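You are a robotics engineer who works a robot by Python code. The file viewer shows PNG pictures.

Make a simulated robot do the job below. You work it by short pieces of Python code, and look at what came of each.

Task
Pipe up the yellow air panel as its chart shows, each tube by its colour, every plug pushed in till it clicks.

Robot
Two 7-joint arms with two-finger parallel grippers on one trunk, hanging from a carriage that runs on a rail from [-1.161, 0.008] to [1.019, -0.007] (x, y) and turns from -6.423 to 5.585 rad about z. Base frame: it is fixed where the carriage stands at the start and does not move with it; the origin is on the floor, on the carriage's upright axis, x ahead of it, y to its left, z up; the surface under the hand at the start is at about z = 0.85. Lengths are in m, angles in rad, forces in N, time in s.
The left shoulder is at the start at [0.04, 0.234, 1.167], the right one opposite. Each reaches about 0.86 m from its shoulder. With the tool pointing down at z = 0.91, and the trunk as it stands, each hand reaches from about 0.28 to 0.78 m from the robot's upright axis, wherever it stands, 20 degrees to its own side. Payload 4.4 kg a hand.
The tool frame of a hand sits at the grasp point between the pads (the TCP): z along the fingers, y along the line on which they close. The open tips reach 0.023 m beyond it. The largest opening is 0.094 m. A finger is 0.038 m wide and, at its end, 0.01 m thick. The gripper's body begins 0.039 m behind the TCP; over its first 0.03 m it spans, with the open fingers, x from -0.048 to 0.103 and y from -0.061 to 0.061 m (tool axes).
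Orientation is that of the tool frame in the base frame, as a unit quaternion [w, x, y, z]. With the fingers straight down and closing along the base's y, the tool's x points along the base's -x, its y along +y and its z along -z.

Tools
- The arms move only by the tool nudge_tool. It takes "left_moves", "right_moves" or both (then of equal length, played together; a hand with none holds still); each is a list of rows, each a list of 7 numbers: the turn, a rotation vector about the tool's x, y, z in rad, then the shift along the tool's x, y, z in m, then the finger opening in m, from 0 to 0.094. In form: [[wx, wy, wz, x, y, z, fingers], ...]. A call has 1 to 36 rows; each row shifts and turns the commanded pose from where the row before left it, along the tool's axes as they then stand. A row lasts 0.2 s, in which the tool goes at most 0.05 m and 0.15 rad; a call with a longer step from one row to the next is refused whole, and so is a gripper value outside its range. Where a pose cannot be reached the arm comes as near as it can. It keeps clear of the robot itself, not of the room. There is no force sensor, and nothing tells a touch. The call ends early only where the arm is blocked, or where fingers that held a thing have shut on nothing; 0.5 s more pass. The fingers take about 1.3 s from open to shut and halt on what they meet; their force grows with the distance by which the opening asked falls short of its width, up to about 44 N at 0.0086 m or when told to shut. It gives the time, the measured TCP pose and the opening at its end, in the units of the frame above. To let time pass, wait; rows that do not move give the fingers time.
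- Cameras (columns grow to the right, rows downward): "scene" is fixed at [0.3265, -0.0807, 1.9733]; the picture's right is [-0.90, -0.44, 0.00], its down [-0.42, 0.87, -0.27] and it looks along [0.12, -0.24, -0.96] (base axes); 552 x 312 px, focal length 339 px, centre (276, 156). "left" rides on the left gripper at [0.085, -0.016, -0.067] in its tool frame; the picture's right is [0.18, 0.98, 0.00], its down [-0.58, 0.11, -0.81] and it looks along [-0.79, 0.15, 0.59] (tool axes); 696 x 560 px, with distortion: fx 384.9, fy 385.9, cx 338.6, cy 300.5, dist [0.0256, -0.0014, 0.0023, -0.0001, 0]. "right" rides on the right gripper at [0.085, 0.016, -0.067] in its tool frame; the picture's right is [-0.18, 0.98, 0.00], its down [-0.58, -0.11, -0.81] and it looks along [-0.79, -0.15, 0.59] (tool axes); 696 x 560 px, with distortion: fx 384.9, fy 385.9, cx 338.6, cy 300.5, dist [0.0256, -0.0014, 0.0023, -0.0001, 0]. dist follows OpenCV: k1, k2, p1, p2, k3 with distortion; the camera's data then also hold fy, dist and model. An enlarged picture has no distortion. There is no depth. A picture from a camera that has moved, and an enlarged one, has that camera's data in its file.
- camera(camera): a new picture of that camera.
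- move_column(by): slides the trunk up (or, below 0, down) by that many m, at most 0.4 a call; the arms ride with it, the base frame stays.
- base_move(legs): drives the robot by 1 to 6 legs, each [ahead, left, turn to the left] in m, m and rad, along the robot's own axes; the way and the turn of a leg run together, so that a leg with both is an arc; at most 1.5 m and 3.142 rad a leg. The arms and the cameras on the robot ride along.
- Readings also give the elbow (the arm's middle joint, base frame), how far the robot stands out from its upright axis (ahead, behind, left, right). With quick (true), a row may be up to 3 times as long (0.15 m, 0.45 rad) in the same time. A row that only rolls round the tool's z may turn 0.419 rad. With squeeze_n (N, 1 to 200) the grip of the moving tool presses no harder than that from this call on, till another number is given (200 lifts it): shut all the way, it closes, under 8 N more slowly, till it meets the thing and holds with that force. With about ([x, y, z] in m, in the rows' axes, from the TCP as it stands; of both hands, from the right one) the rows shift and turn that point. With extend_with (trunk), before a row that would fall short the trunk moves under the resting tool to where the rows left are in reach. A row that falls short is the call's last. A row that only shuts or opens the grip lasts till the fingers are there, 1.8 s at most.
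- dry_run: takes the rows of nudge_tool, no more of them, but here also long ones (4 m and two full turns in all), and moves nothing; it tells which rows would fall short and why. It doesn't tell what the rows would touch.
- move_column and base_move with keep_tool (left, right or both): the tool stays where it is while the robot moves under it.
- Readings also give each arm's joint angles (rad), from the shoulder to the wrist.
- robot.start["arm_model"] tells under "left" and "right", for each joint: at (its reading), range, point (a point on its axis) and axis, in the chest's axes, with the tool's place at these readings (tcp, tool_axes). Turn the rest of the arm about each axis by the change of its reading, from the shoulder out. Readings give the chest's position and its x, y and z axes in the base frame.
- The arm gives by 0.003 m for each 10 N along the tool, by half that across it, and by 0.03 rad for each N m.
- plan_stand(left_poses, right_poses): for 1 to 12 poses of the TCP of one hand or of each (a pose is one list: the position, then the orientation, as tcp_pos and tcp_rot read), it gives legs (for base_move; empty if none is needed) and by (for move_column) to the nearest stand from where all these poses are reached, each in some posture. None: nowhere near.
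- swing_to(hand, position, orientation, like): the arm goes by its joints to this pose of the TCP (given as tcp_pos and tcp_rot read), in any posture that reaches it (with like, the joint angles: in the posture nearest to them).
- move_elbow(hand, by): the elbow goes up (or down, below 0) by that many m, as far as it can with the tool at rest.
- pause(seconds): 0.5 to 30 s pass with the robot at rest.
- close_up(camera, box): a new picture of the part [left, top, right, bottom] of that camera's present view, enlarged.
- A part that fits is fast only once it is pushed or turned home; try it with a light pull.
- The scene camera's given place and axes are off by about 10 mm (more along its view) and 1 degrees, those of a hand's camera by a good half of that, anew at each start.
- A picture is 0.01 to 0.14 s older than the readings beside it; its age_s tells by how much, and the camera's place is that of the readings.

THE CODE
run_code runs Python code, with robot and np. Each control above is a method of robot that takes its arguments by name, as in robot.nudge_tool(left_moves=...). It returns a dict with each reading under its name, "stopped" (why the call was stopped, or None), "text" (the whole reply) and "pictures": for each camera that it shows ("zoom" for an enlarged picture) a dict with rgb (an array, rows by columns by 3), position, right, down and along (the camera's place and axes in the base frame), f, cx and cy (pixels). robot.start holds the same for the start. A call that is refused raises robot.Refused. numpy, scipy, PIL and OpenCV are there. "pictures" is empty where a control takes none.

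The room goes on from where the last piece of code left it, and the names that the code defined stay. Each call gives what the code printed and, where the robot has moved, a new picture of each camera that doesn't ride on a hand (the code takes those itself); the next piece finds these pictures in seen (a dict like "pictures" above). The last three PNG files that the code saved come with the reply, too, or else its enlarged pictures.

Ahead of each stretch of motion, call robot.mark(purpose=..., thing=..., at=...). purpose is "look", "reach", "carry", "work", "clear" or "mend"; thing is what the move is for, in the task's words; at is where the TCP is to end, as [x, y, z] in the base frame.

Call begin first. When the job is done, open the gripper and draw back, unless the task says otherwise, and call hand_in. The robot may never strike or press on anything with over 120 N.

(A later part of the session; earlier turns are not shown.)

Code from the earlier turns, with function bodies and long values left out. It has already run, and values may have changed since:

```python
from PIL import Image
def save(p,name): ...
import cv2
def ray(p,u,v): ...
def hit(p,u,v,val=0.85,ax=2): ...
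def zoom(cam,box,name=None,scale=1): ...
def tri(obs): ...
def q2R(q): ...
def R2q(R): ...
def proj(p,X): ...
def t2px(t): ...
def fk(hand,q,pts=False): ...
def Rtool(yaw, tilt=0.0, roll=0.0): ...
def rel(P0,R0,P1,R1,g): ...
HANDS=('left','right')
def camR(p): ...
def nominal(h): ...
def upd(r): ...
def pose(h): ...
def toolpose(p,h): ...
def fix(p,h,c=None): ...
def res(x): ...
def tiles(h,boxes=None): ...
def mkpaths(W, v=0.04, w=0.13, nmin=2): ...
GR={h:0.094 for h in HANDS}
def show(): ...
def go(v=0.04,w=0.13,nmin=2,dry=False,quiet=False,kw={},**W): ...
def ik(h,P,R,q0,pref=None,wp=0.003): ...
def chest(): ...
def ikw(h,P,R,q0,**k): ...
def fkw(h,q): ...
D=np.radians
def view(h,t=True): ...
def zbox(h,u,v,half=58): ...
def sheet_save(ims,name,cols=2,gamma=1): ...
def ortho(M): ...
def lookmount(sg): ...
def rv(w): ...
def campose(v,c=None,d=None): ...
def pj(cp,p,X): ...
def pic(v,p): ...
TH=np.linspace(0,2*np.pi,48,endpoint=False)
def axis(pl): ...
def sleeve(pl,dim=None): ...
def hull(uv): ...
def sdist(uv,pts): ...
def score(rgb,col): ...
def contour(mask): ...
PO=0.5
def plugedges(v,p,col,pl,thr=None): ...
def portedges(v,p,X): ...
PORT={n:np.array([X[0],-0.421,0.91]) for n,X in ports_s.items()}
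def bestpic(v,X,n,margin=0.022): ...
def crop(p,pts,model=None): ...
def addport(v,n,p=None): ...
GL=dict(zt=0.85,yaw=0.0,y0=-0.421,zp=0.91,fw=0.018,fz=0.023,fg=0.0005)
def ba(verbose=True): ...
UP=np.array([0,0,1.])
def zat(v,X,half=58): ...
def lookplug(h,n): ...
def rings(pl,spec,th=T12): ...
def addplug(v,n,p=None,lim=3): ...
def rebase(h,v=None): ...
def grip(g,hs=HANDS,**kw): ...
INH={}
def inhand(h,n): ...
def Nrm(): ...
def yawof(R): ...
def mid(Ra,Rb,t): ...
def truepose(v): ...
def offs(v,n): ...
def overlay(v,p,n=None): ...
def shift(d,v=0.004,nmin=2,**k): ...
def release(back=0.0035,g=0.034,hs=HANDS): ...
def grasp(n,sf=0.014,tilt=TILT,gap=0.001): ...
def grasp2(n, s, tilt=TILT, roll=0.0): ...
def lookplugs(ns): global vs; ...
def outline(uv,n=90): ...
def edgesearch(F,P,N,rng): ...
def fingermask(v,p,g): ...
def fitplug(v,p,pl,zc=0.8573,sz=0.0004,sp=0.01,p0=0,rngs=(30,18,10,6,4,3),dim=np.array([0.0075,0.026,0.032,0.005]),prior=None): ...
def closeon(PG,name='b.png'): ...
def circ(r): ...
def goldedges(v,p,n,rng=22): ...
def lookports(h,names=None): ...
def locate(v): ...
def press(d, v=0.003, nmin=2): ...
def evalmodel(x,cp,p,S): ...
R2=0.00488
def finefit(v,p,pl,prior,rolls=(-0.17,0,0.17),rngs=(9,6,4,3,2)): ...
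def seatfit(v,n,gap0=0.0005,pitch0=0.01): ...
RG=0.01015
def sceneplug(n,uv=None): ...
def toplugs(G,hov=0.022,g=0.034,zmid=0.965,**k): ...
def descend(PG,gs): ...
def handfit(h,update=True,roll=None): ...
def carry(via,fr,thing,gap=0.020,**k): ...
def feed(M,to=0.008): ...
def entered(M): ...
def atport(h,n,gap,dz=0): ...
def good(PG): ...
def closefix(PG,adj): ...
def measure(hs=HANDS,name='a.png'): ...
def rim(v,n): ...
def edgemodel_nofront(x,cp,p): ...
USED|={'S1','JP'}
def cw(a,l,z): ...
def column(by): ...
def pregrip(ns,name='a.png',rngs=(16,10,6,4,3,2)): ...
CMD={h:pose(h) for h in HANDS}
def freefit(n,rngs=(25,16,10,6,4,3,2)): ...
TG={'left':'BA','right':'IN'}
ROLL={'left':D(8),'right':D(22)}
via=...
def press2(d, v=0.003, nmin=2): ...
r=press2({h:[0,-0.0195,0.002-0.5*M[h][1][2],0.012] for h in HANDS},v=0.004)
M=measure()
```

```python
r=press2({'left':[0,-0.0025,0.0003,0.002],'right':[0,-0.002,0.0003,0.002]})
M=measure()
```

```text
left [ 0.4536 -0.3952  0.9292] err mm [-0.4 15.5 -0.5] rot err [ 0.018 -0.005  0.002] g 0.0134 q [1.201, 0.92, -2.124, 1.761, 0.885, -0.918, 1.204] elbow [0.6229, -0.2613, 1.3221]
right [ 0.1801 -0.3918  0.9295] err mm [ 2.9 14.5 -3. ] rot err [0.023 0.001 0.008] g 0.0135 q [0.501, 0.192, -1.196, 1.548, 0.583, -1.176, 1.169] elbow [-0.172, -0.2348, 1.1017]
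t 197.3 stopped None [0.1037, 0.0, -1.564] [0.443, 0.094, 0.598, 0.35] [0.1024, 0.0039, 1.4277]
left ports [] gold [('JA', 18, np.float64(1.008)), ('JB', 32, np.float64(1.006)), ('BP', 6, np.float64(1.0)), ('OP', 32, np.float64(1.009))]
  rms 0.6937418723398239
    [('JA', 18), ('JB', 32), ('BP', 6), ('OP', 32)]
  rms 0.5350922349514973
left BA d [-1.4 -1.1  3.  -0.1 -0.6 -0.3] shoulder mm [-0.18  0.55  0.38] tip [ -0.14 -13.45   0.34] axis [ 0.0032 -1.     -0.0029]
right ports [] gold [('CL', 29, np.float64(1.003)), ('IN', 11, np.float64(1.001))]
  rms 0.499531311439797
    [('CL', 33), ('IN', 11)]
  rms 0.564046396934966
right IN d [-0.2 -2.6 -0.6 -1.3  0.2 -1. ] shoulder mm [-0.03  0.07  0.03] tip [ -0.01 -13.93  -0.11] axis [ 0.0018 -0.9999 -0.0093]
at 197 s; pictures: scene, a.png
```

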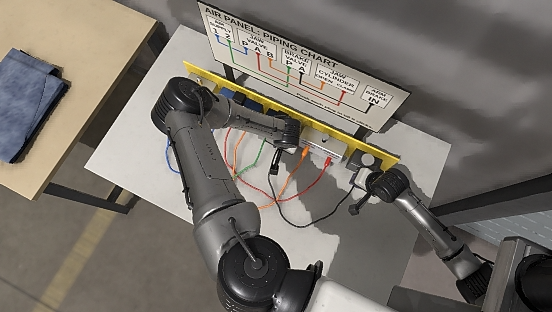

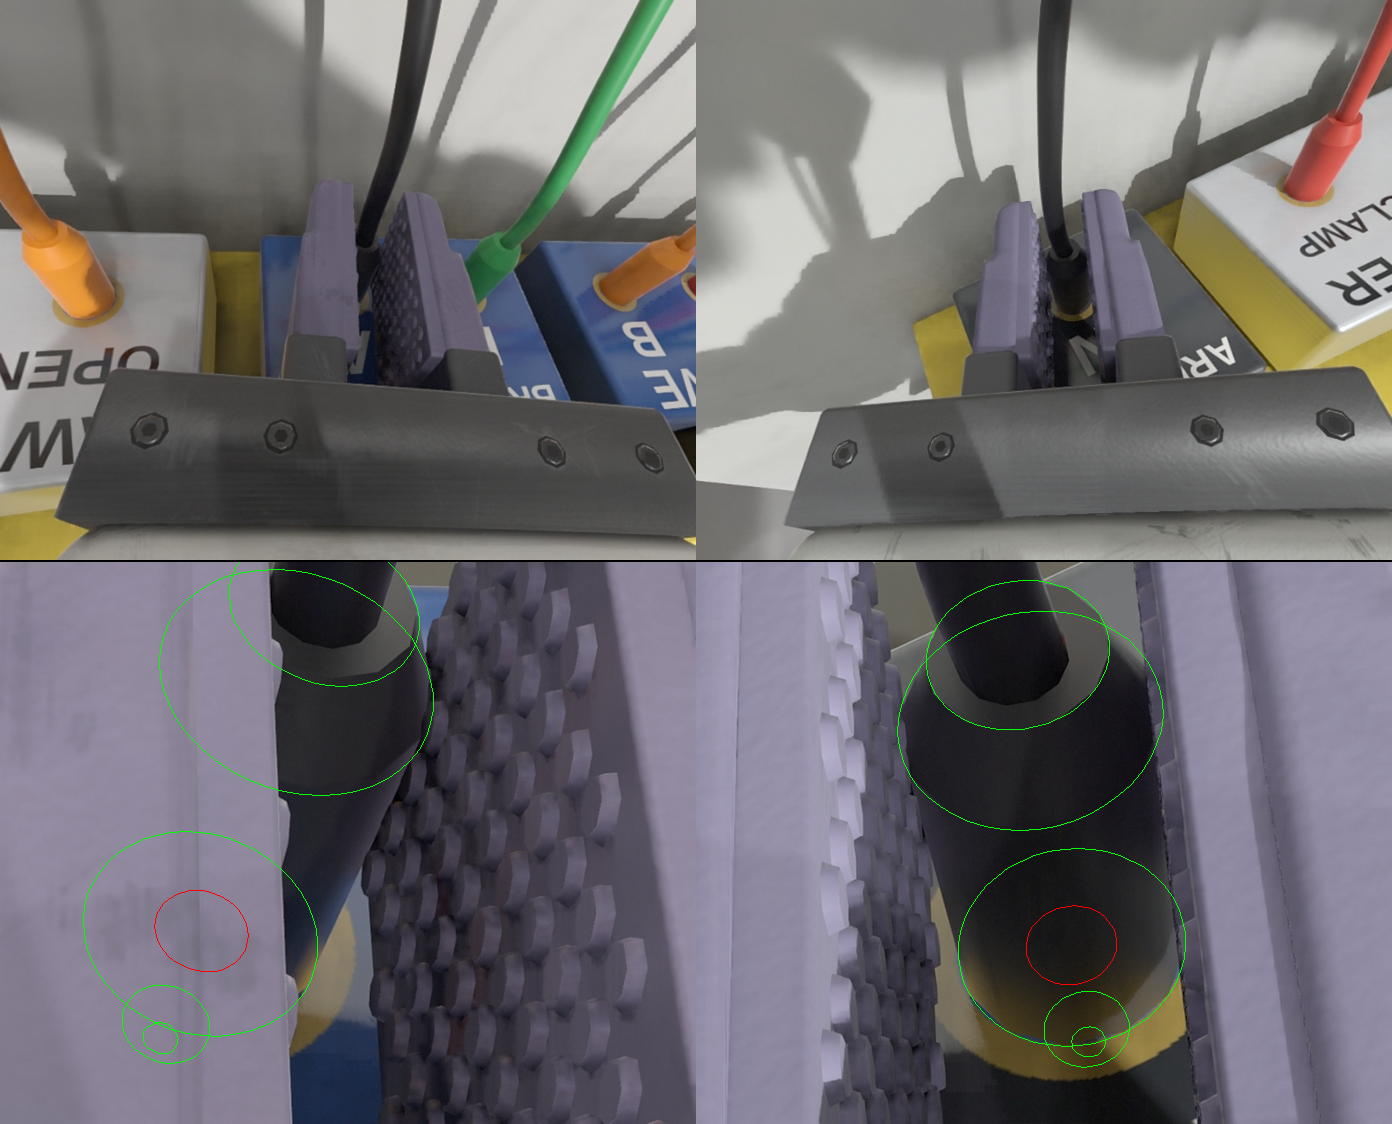

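```python
r=press2({'left':[0,0.020,-0.003,-0.016],'right':[0,0.019,-0.003,-0.016]},v=0.006)
M=measure()
```

```text
left [ 0.454  -0.3949  0.929 ] err mm [-0.5 -3.9  2.1] rot err [-0.004  0.002 -0.005] g 0.0134 q [1.197, 0.929, -2.142, 1.778, 0.86, -0.904, 1.225] elbow [0.624, -0.2551, 1.3213]
right [ 0.18   -0.3916  0.929 ] err mm [ 1.6 -4.  -0.9] rot err [-0.001  0.002  0.003] g 0.0135 q [0.482, 0.195, -1.199, 1.566, 0.56, -1.176, 1.18] elbow [-0.1753, -0.2234, 1.1055]
t 198.7 stopped None [0.1037, 0.0, -1.564] [0.443, 0.094, 0.601, 0.351] [0.1028, -0.002, 1.4282]
left ports [] gold [('JB', 32, np.float64(1.007)), ('BP', 6, np.float64(1.0)), ('OP', 32, np.float64(1.009))]
  rms 0.6712748053009057
    [('JB', 32), ('BP', 6), ('OP', 32)]
  rms 0.5180116543858864
left BA d [-1.  -1.6  3.6 -0.2 -0.7 -0.3] shoulder mm [-0.15  0.63  0.35] tip [ -0.17 -13.37   0.39] axis [-0.0012 -1.      0.0034]
right ports [] gold [('CL', 32, np.float64(1.002)), ('IN', 11, np.float64(0.997))]
  rms 0.4847013184194676
    [('CL', 33), ('IN', 11)]
  rms 0.519662865824793
right IN d [-0.5 -2.  -0.3 -1.2  0.2 -0.9] shoulder mm [-0.08  0.15 -0.07] tip [ -0.03 -13.85  -0.08] axis [ 0.0032 -1.     -0.0002]
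at 199 s; pictures: scene, a.png
```

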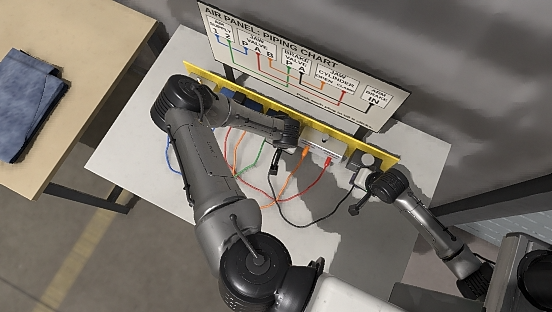

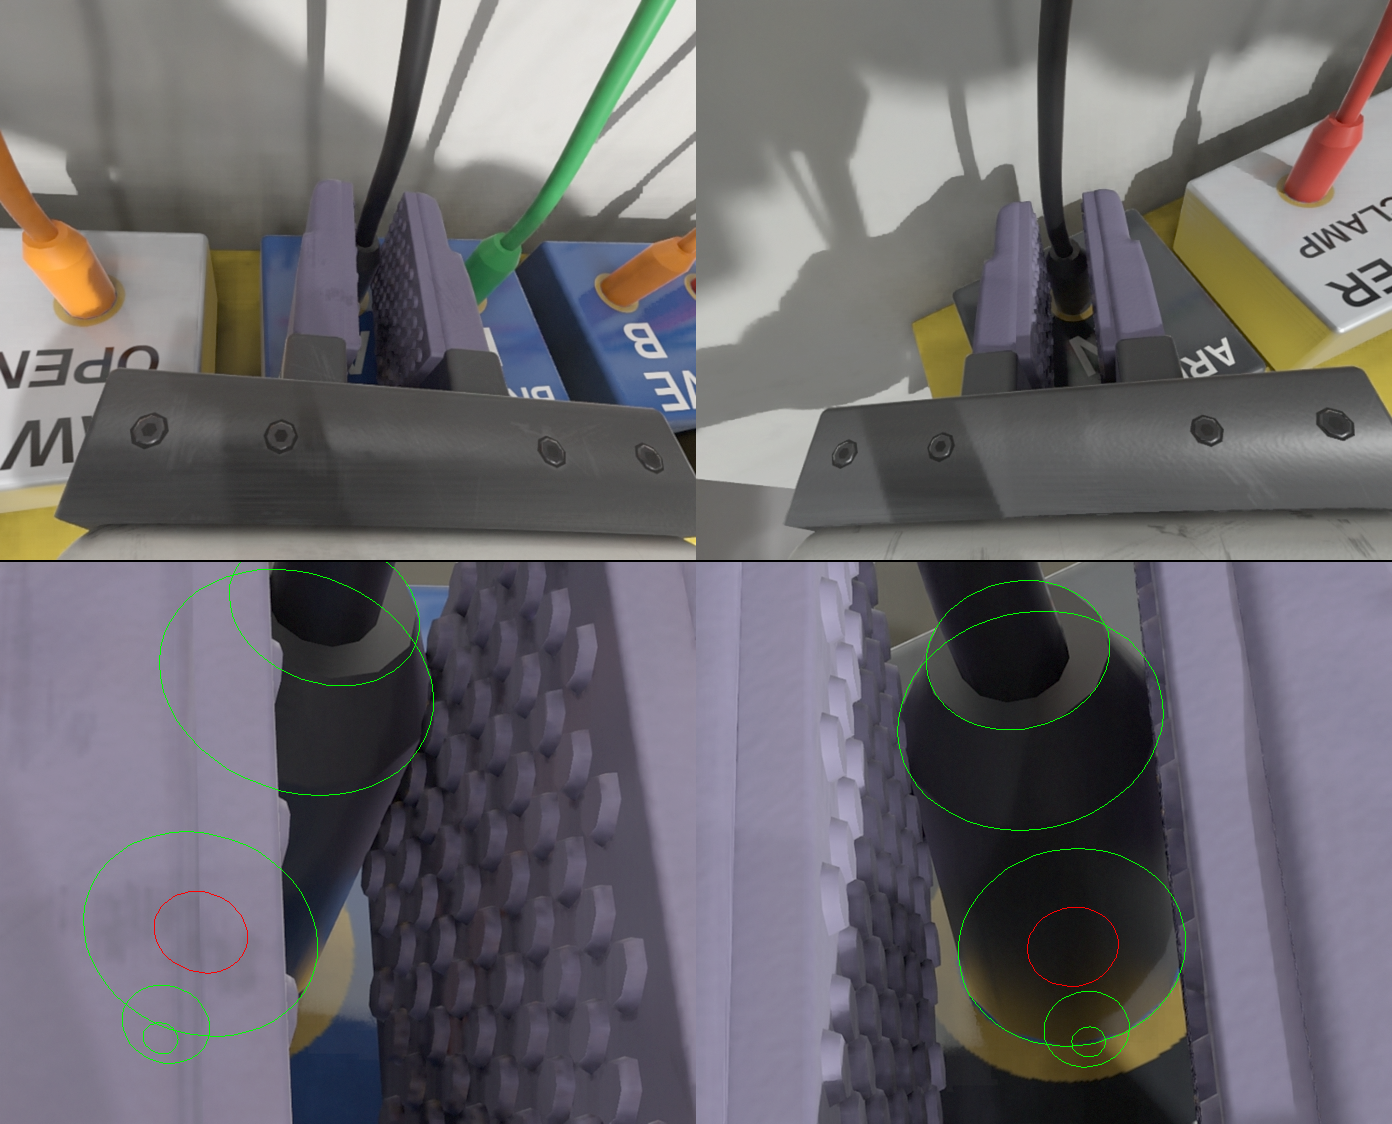

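```python
robot.mark(purpose='clear',thing='black tube',at=[0.47,-0.30,1.06])
release(0.003,0.036)
M=measure()
USED|={'BA','IN'}
ims=[seatfit(M[h][0],TG[h],0.0003,0)[3] for h in HANDS]
sheet_save(ims,'b.png'); sheet_save([rim(M[h][0],TG[h]) for h in HANDS],'c.png')
```

```text
left [ 0.4548 -0.393   0.9273] err mm [0.3 1.  0.4] rot err [-0.003  0.    -0.001] g 0.0364 q [1.197, 0.929, -2.142, 1.777, 0.864, -0.906, 1.225] elbow [0.624, -0.2551, 1.3213]
right [ 0.1801 -0.3882  0.9279] err mm [ 1.7  2.4 -2. ] rot err [-0.001  0.002  0.003] g 0.0368 q [0.482, 0.195, -1.199, 1.567, 0.557, -1.178, 1.182] elbow [-0.1753, -0.2234, 1.1055]
t 199.7 stopped None [0.1037, 0.0, -1.564] [0.44, 0.094, 0.601, 0.351] [0.1037, -0.0004, 1.4288]
left ports [] gold [('JA', 18, np.float64(1.001)), ('JB', 32, np.float64(1.0)), ('BA', 31, np.float64(0.997)), ('OP', 32, np.float64(0.999))]
  rms 0.7820351928137281
    [('JA', 20), ('JB', 32), ('BA', 32), ('OP', 32)]
  rms 0.5726261853740175
left BA d [-1.7 -0.1  1.7 -0.2  0.2  0.5] shoulder mm [ 0.7   3.43 -0.54] tip [  0.71 -10.57  -0.5 ] axis [ 0.0013 -1.      0.0031]
right ports [] gold [('CL', 17, np.float64(1.002)), ('IN', 21, np.float64(1.003))]
  rms 0.6154486970579002
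    [('CL', 33), ('IN', 31)]
  rms 0.6615532057051345
right IN d [-1.7 -1.  -0.4 -1.3 -1.2  0.3] shoulder mm [-0.02  2.11  0.15] tip [  0.02 -11.89   0.17] axis [ 0.0031 -1.      0.0011]
  seat BA x,gap,z mm [ 0.   -0.56  0.02] yaw -0.006 pitch 0.026 roll -0.21 res 0.32
  seat IN x,gap,z mm [-0.06 -0.31  0.03] yaw 0.001 pitch 0.009 roll -0.28 res 0.38
at 200 s; pictures: scene, a.png, b.png, c.png
```

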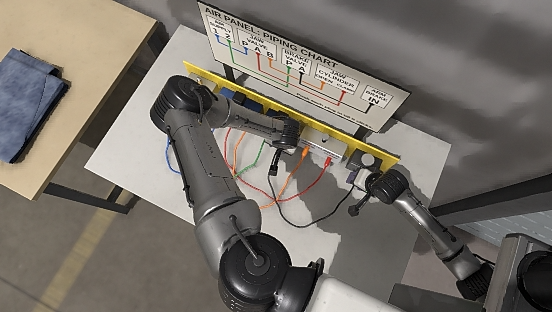

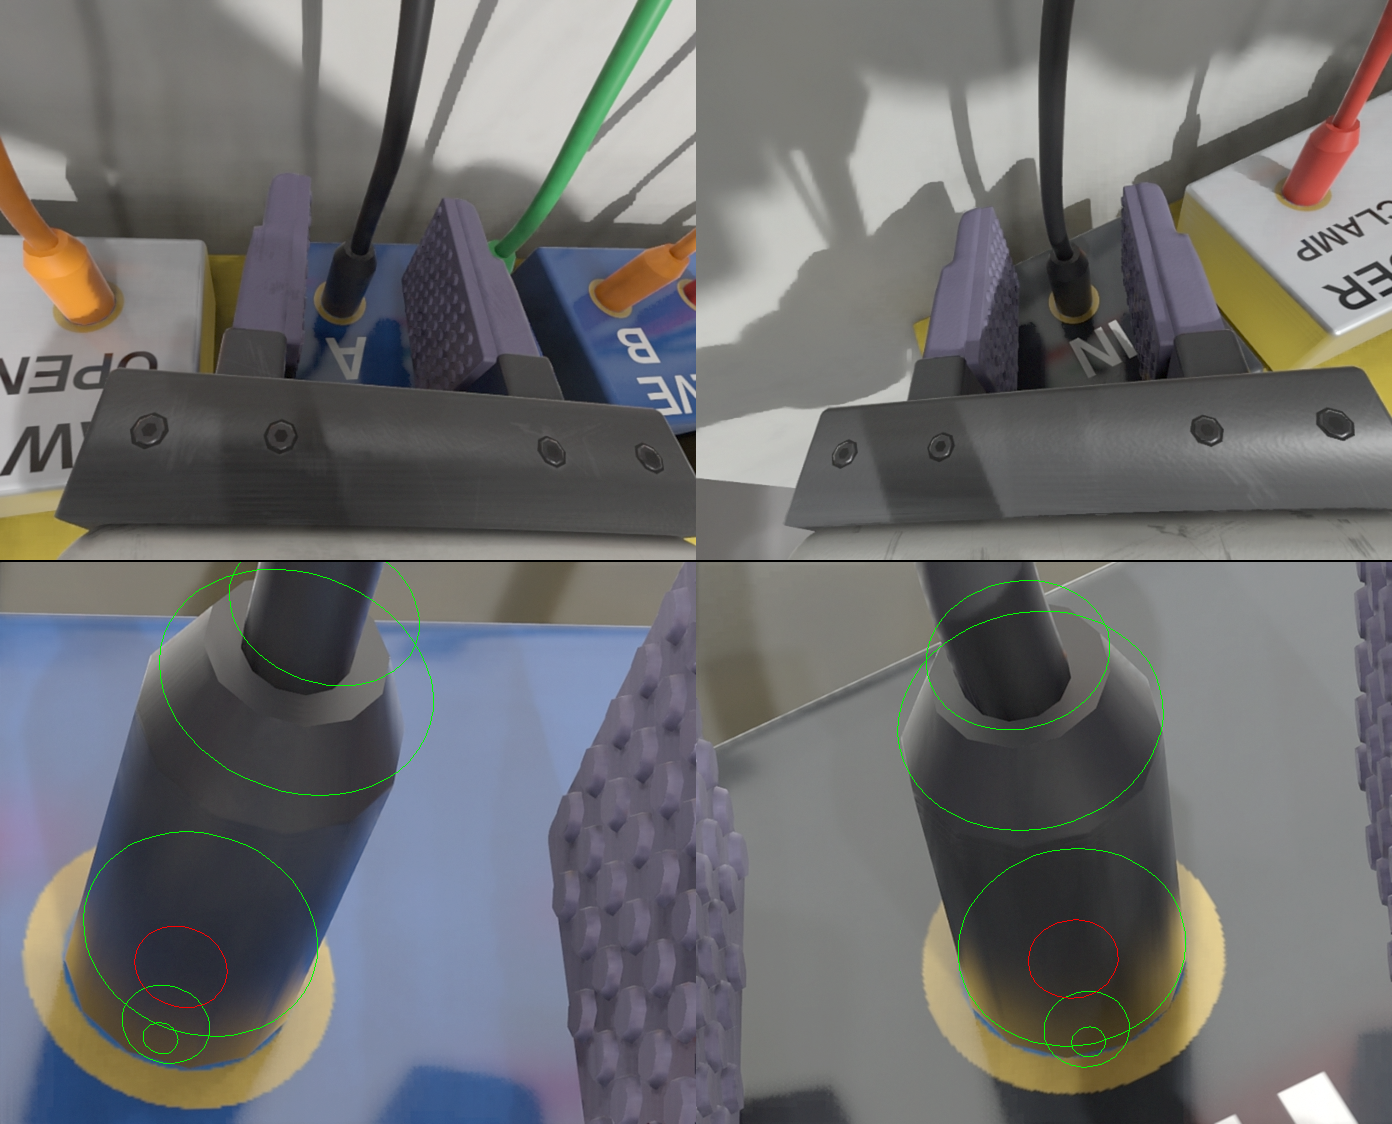

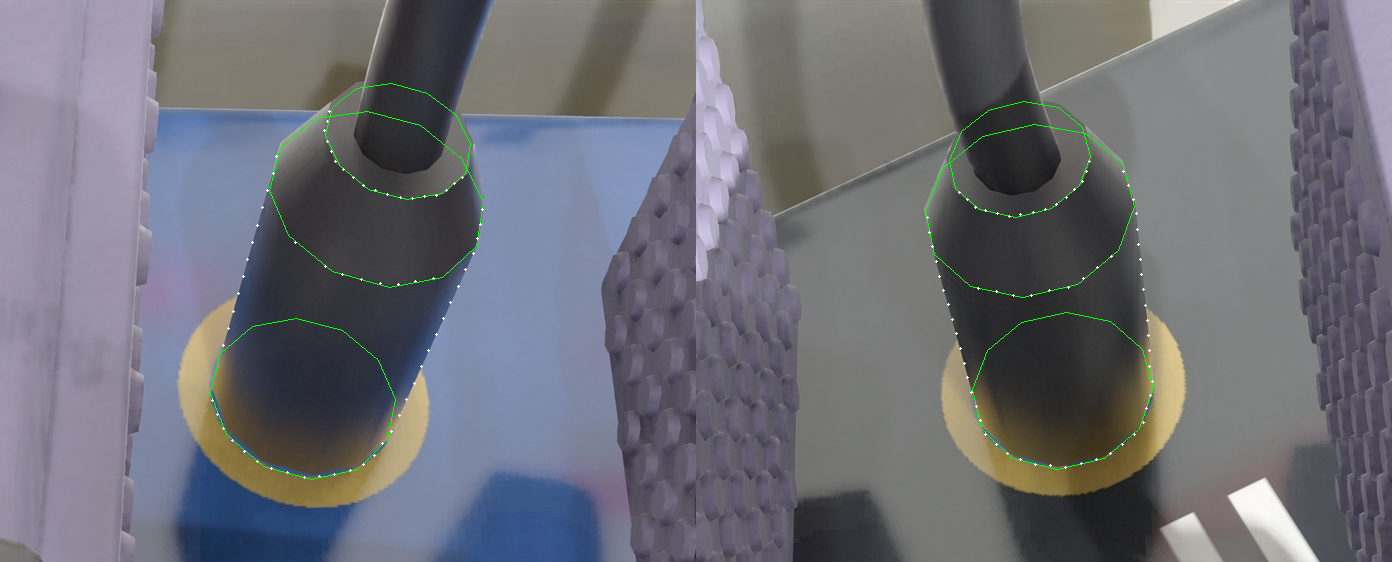

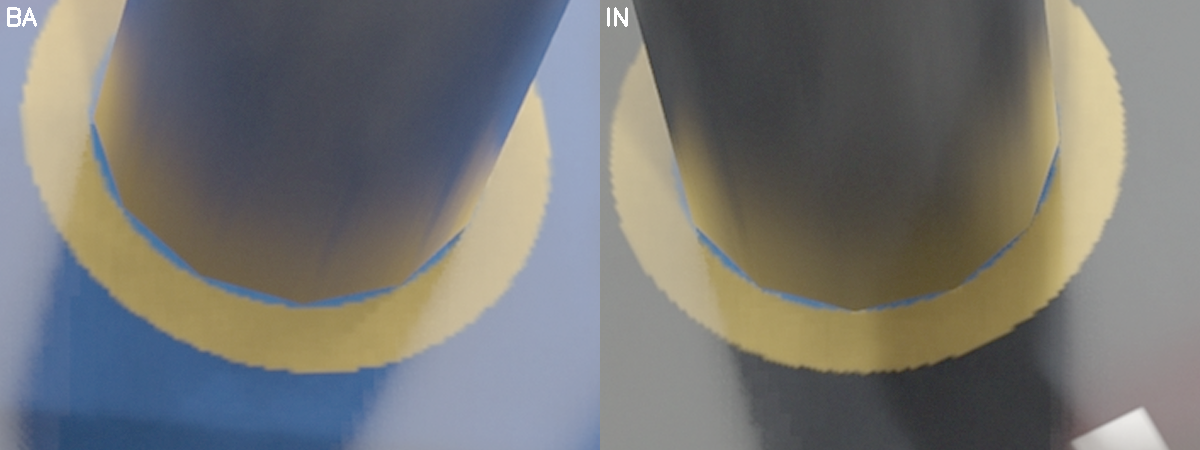

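```python
vl,vr=M['left'][0],M['right'][0]
for k in range(3):
    for v_,n in[(vl,'BA'),(vl,'OP'),(vl,'JB'),(vr,'IN'),(vr,'CL')]:
        try: seatfit(v_,n,0.0003*k,0.0)
        except Exception as e: print(n,e)
sheet_save([rim(vl,'BA'),rim(vl,'OP'),rim(vl,'JB'),rim(vr,'CL')],'a.png')
# ideal seated outline over the real picture
ims=[]
for v_,n in[(vl,'BA'),(vl,'OP'),(vr,'IN'),(vr,'CL')]:
    p=zat(v_,PORT[n]+Nrm()*0.016,72); im=(255*(p['rgb']/255)**0.6).astype(np.uint8).copy(); pl=np.r_[PORT[n],-np.pi/2+GL['yaw'],0]
    for sp in[(0,RG),(0,0.0075),(-0.026,0.0075),(-0.032,R2)]: cv2.polylines(im,[np.round(pj(campose(v_),p,rings(pl,[sp],TH))-PO).astype(np.int32)],True,(0,255,0),1)
    ims.append(im)
sheet_save(ims,'b.png')
```

```text
seat BA x,gap,z mm [ 0.01 -0.58  0.02] yaw -0.005 pitch 0.027 roll 0.31 res 0.32
  seat OP x,gap,z mm [0.11 0.19 0.05] yaw -0.002 pitch 0.012 roll -0.25 res 0.3
  seat JB x,gap,z mm [-0.11  0.24  0.02] yaw 0.011 pitch 0.008 roll 0.28 res 0.2
  seat IN x,gap,z mm [ 0.03 -0.28  0.01] yaw 0.004 pitch 0.008 roll -0.25 res 0.37
  seat CL x,gap,z mm [ 0.01 -0.02  0.03] yaw -0.0 pitch 0.006 roll -0.27 res 0.29
  seat BA x,gap,z mm [ 0.02 -0.57  0.02] yaw -0.006 pitch 0.027 roll -0.21 res 0.32
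  seat OP x,gap,z mm [0.1  0.16 0.04] yaw -0.002 pitch 0.012 roll -0.25 res 0.29
  seat JB x,gap,z mm [-0.11  0.24  0.02] yaw 0.011 pitch 0.008 roll -0.25 res 0.2
  seat IN x,gap,z mm [-0.06 -0.41  0.01] yaw 0.001 pitch 0.009 roll 0.16 res 0.35
  seat CL x,gap,z mm [-0.01  0.    0.04] yaw -0.0 pitch 0.006 roll -0.27 res 0.28
  seat BA x,gap,z mm [ 0.01 -0.59  0.02] yaw -0.006 pitch 0.027 roll 0.31 res 0.29
  seat OP x,gap,z mm [0.12 0.2  0.05] yaw -0.002 pitch 0.012 roll -0.25 res 0.29
  seat JB x,gap,z mm [-0.16  0.28  0.02] yaw 0.011 pitch 0.008 roll -0.25 res 0.21
  seat IN x,gap,z mm [ 0.02 -0.26  0.02] yaw 0.003 pitch 0.007 roll -0.25 res 0.37
  seat CL x,gap,z mm [-0.01 -0.01  0.03] yaw -0.001 pitch 0.005 roll 0.25 res 0.26
at 200 s; pictures: a.png, b.png
```

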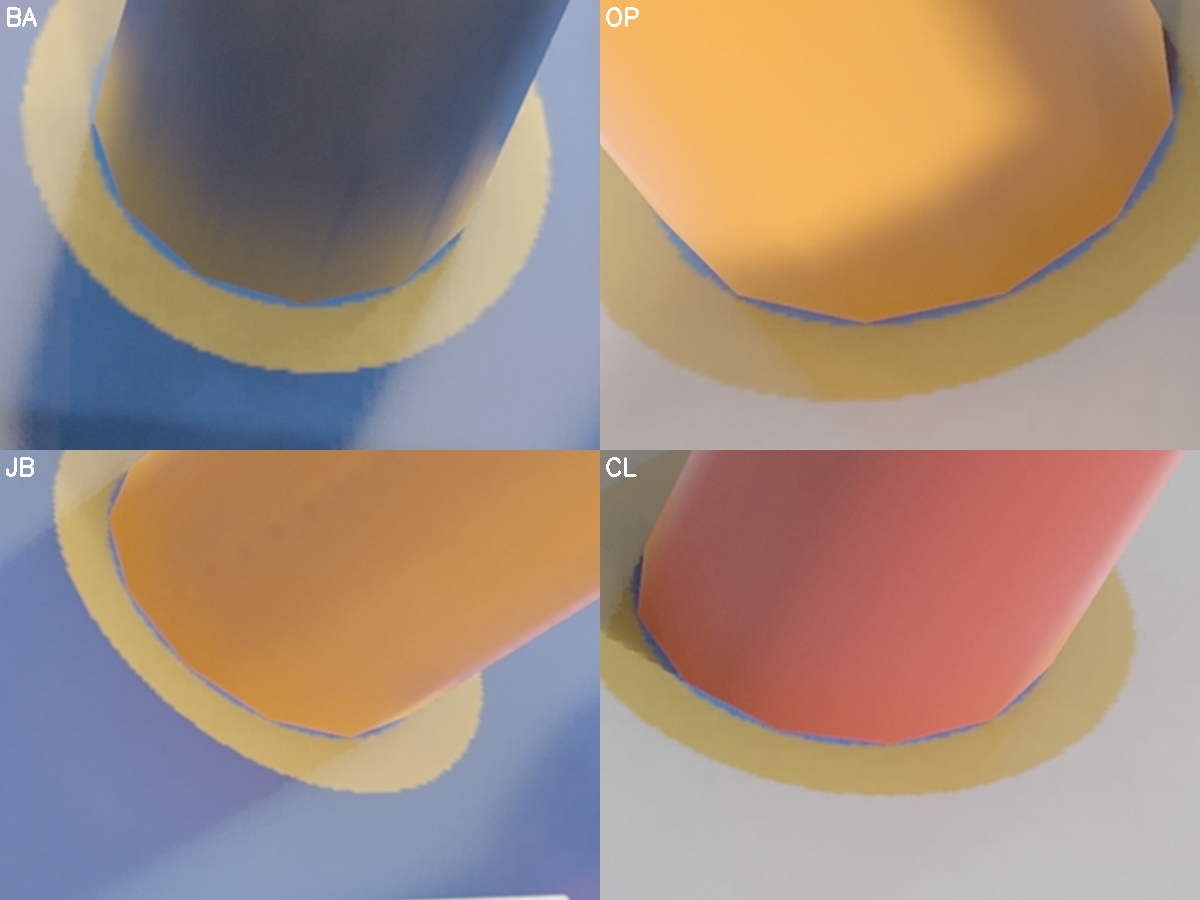

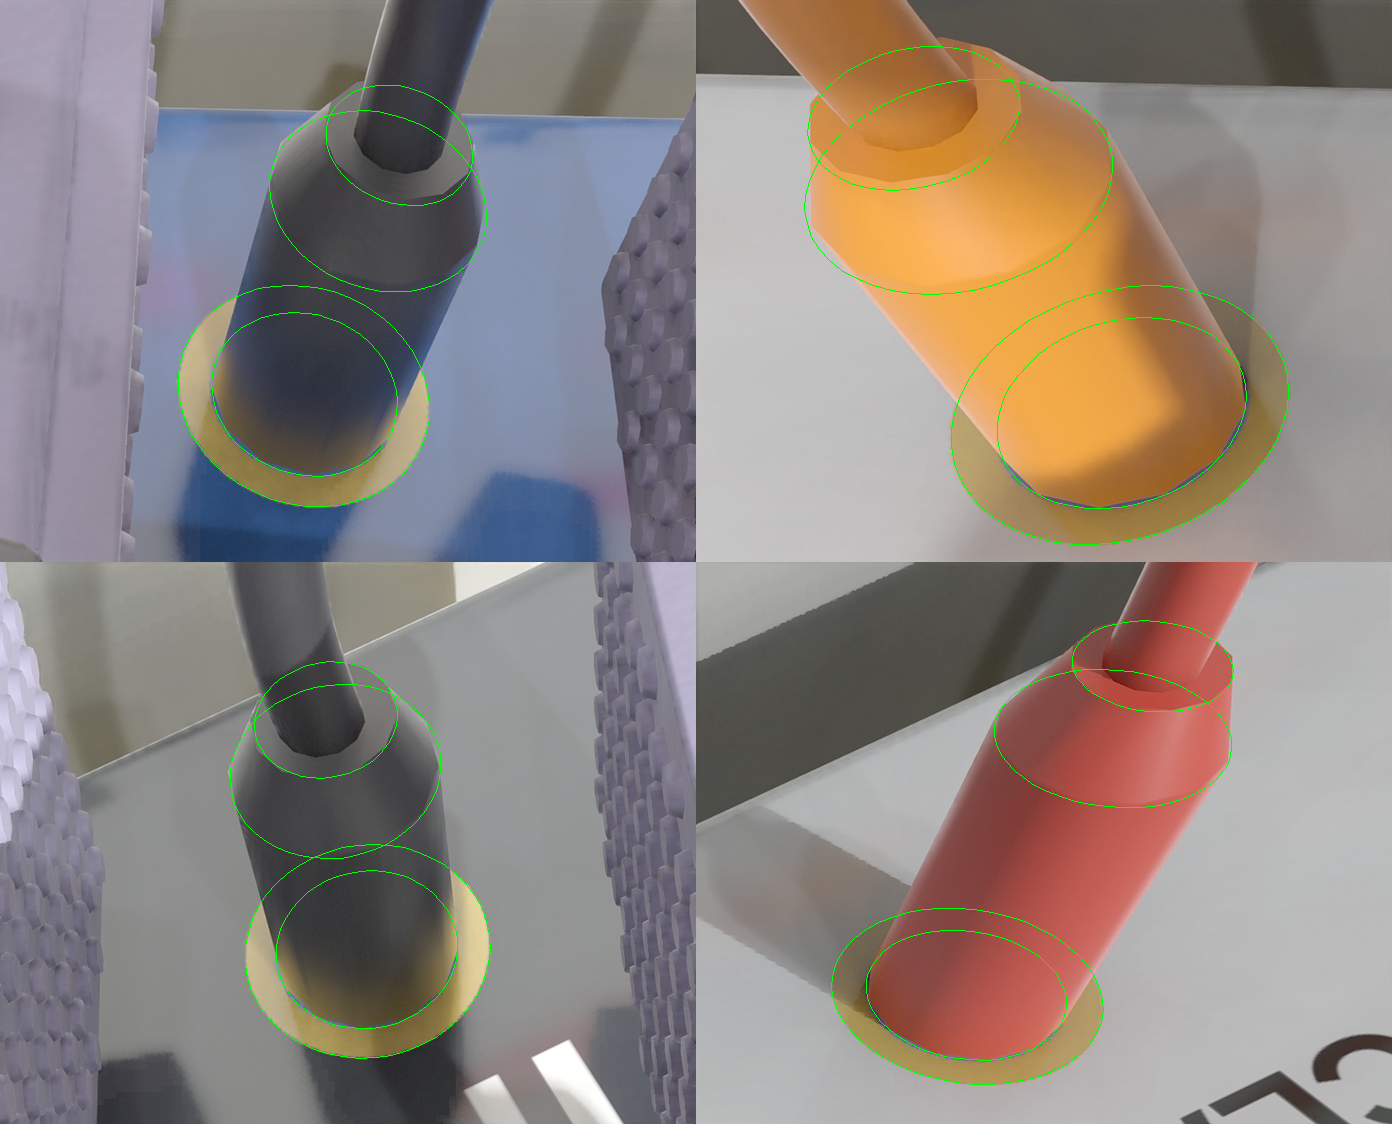

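```python
for h in HANDS: rebase(h)
W={}
for h,end in[('left',(0.41,-0.225,1.07)),('right',(0.05,-0.27,1.06))]:
    P,R=CMD[h]; R1=Rtool(-np.pi/2,D(7),0)
    p1=P-R[:,2]*0.022+Nrm()*0.016; p2=P-R[:,2]*0.065+Nrm()*0.045
    W[h]=[(p1,R,0.036),(p2,mid(R,R1,0.15),0.036),(end,R1,0.08)]
robot.mark(purpose='clear',thing='air panel',at=[0.41,-0.225,1.07])
r=go(v=0.028,**W)
zoom('scene',[160,0,420,235],'a.png',2)
sheet_save([(255*(view(h,False)['p']['rgb']/255)**0.75).astype(np.uint8) for h in HANDS],'b.png')
```

```text
DRY 10 left hand would fall short: row 10 (row 10: joint 4 at its end (1 is at the shoulder); short by 0.013 m and 0.017 rad; the last pose is in reach with the trunk moved by 0.05 m; with extend_with the robot looks for a place from which the rows are in reach)
at 200 s; pictures: scene, a.png, b.png
```

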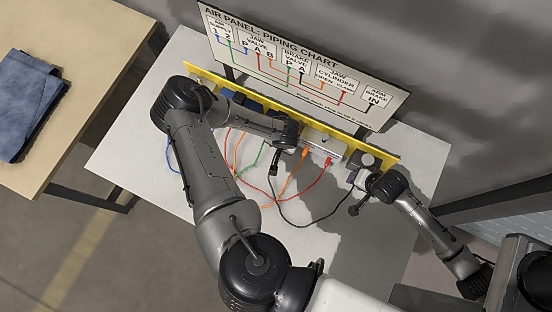

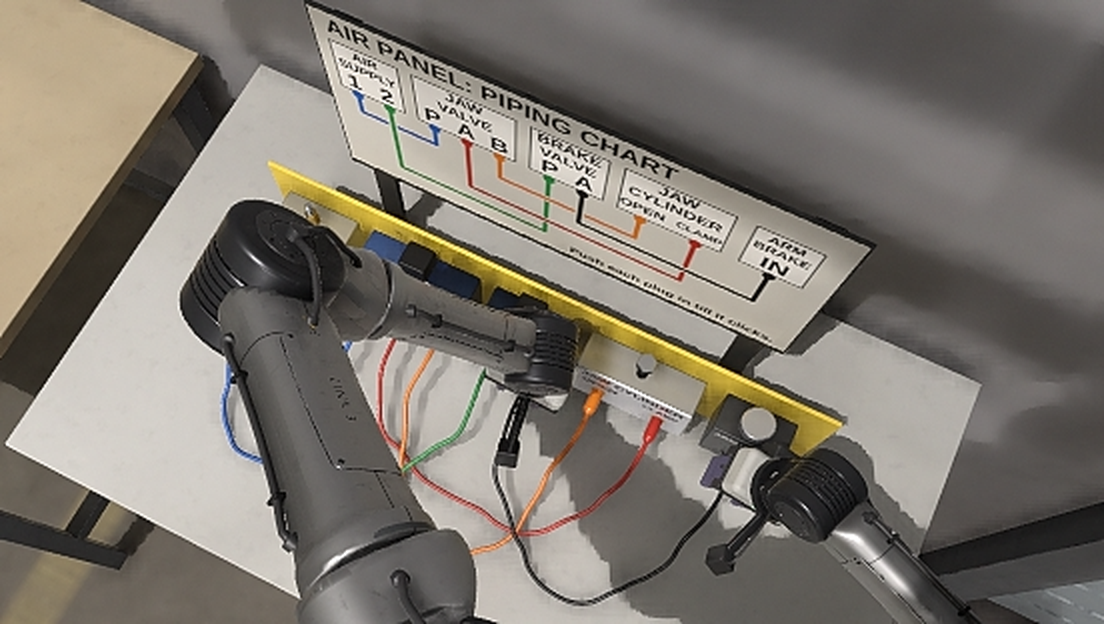

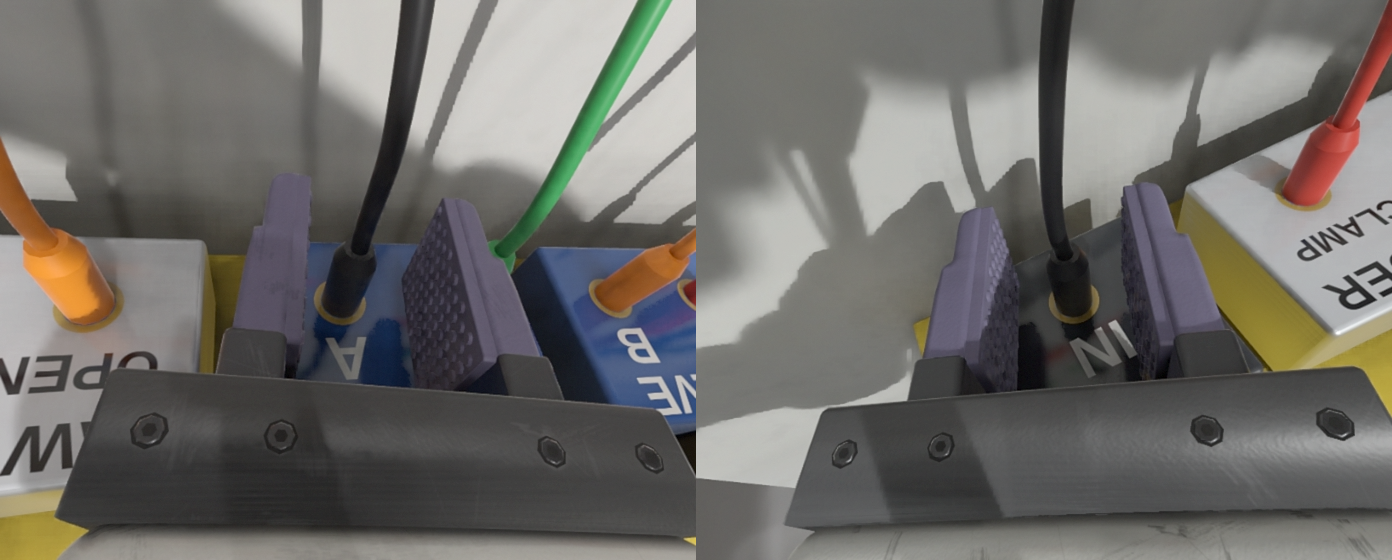

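```python
W={}
for h,end in[('left',(0.45,-0.235,1.04)),('right',(0.05,-0.27,1.04))]:
    P,R=CMD[h]; R1=Rtool(-np.pi/2,D(7),0)
    p1=P-R[:,2]*0.022+Nrm()*0.016; p2=P-R[:,2]*0.065+Nrm()*0.045
    W[h]=[(p1,R,0.036),(p2,mid(R,R1,0.15),0.036),(end,R1,0.08)]
robot.mark(purpose='clear',thing='air panel',at=[0.45,-0.235,1.04])
r=go(v=0.028,**W)
zoom('scene',[160,0,420,235],'a.png',2)
sheet_save([(255*(view(h,False)['p']['rgb']/255)**0.75).astype(np.uint8) for h in HANDS],'b.png')
sheet_save([zoom('scene',b) for b in([178,72,238,120],[208,90,268,138],[250,112,320,165],[300,135,385,195])],'c.png')
```

```text
left [ 0.4499 -0.235   1.0404] err mm [-0.1  0.   0.4] rot err [ 0.001 -0.003  0.003] g 0.0796 q [1.23, 1.396, -2.176, 2.419, 0.604, -1.03, 1.332] elbow [0.7014, -0.1123, 1.3812]
right [ 0.049  -0.2709  1.04  ] err mm [-1.  -0.9  0. ] rot err [-0.001 -0.002 -0.007] g 0.0799 q [0.471, 0.452, -1.288, 2.264, 0.483, -1.885, 1.466] elbow [-0.2676, -0.2108, 1.1204]
t 202.0 stopped None [0.1037, 0.0, -1.564] [0.312, 0.094, 0.672, 0.441] [0.1036, -0.0004, 1.429]
at 202 s; pictures: scene, a.png, b.png, c.png
```

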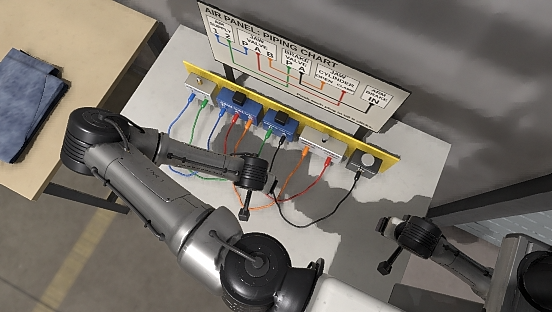

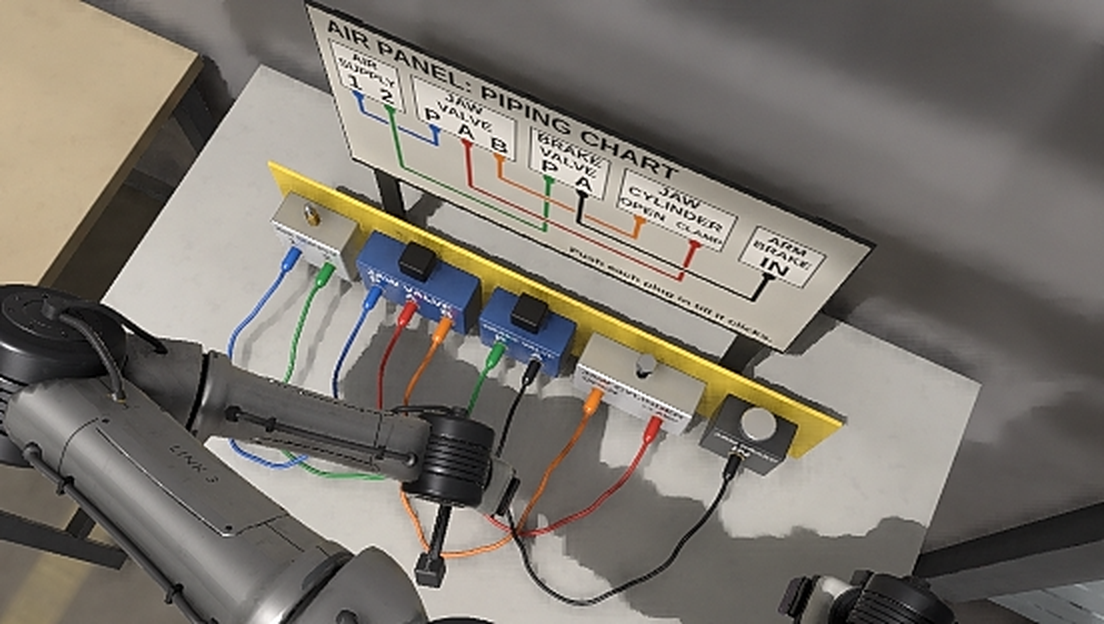

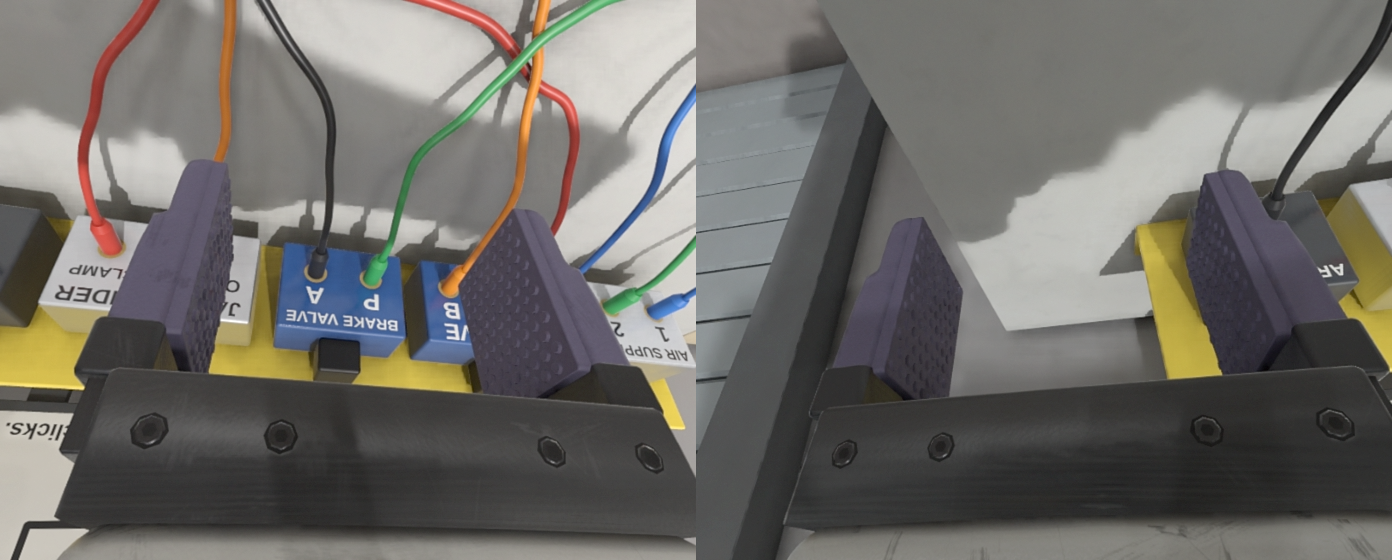

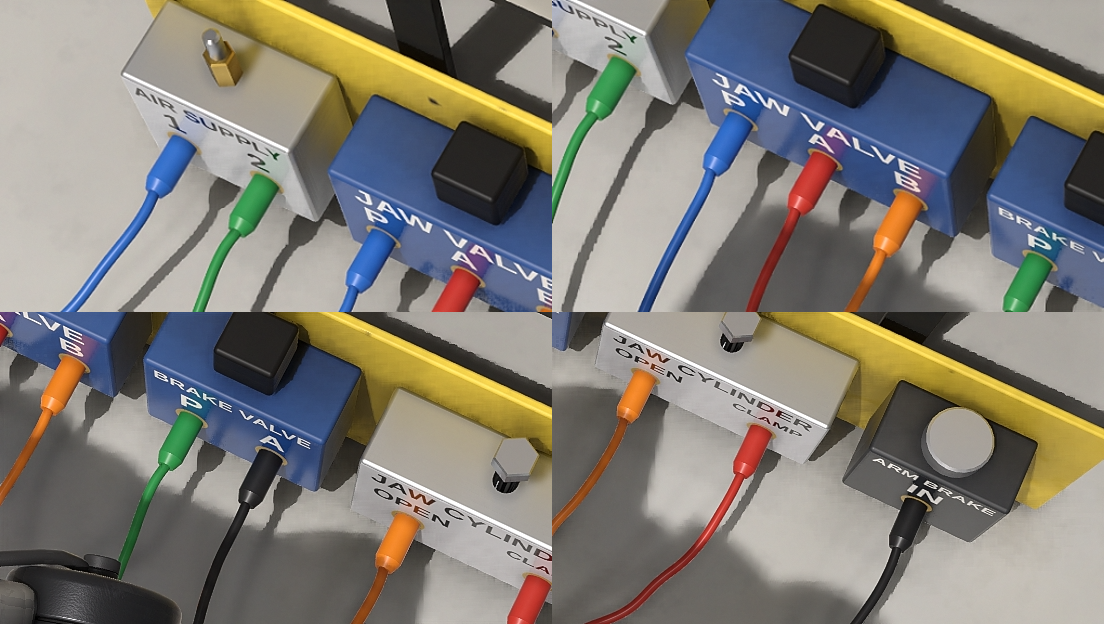

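```python
a=robot.start['pictures']['scene']['rgb']; b=robot.camera(camera='scene')['pictures']['scene']['rgb']
Image.fromarray(np.vstack([a,b])).resize((1104,1248),Image.LANCZOS).save('a.png')
```

```text
at 202 s; pictures: a.png
```

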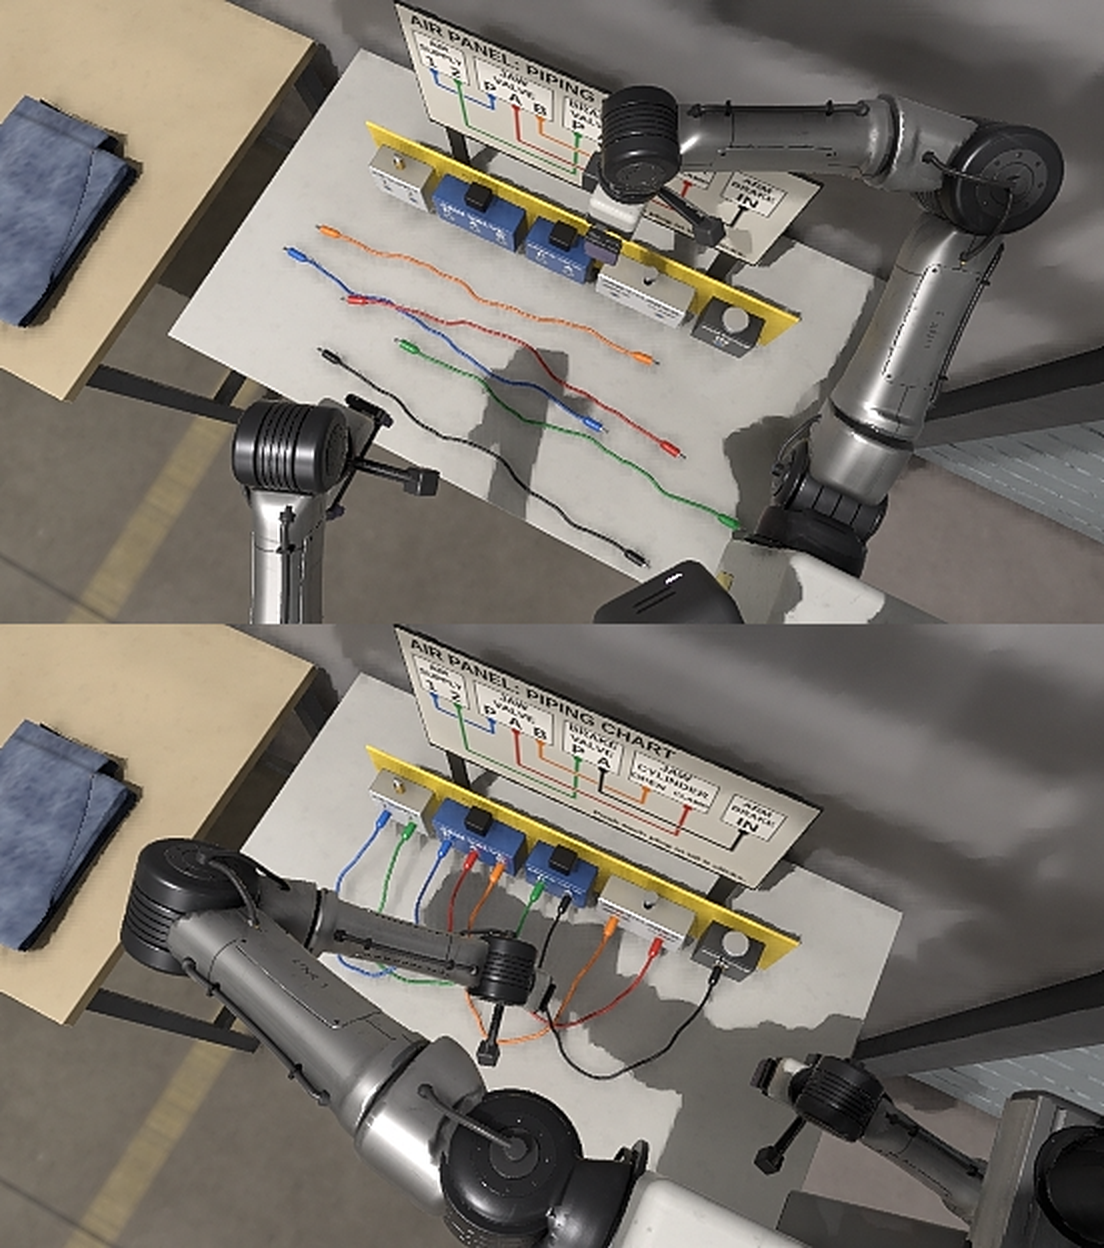

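Request:
hand_in()

```text
Handed in.
```

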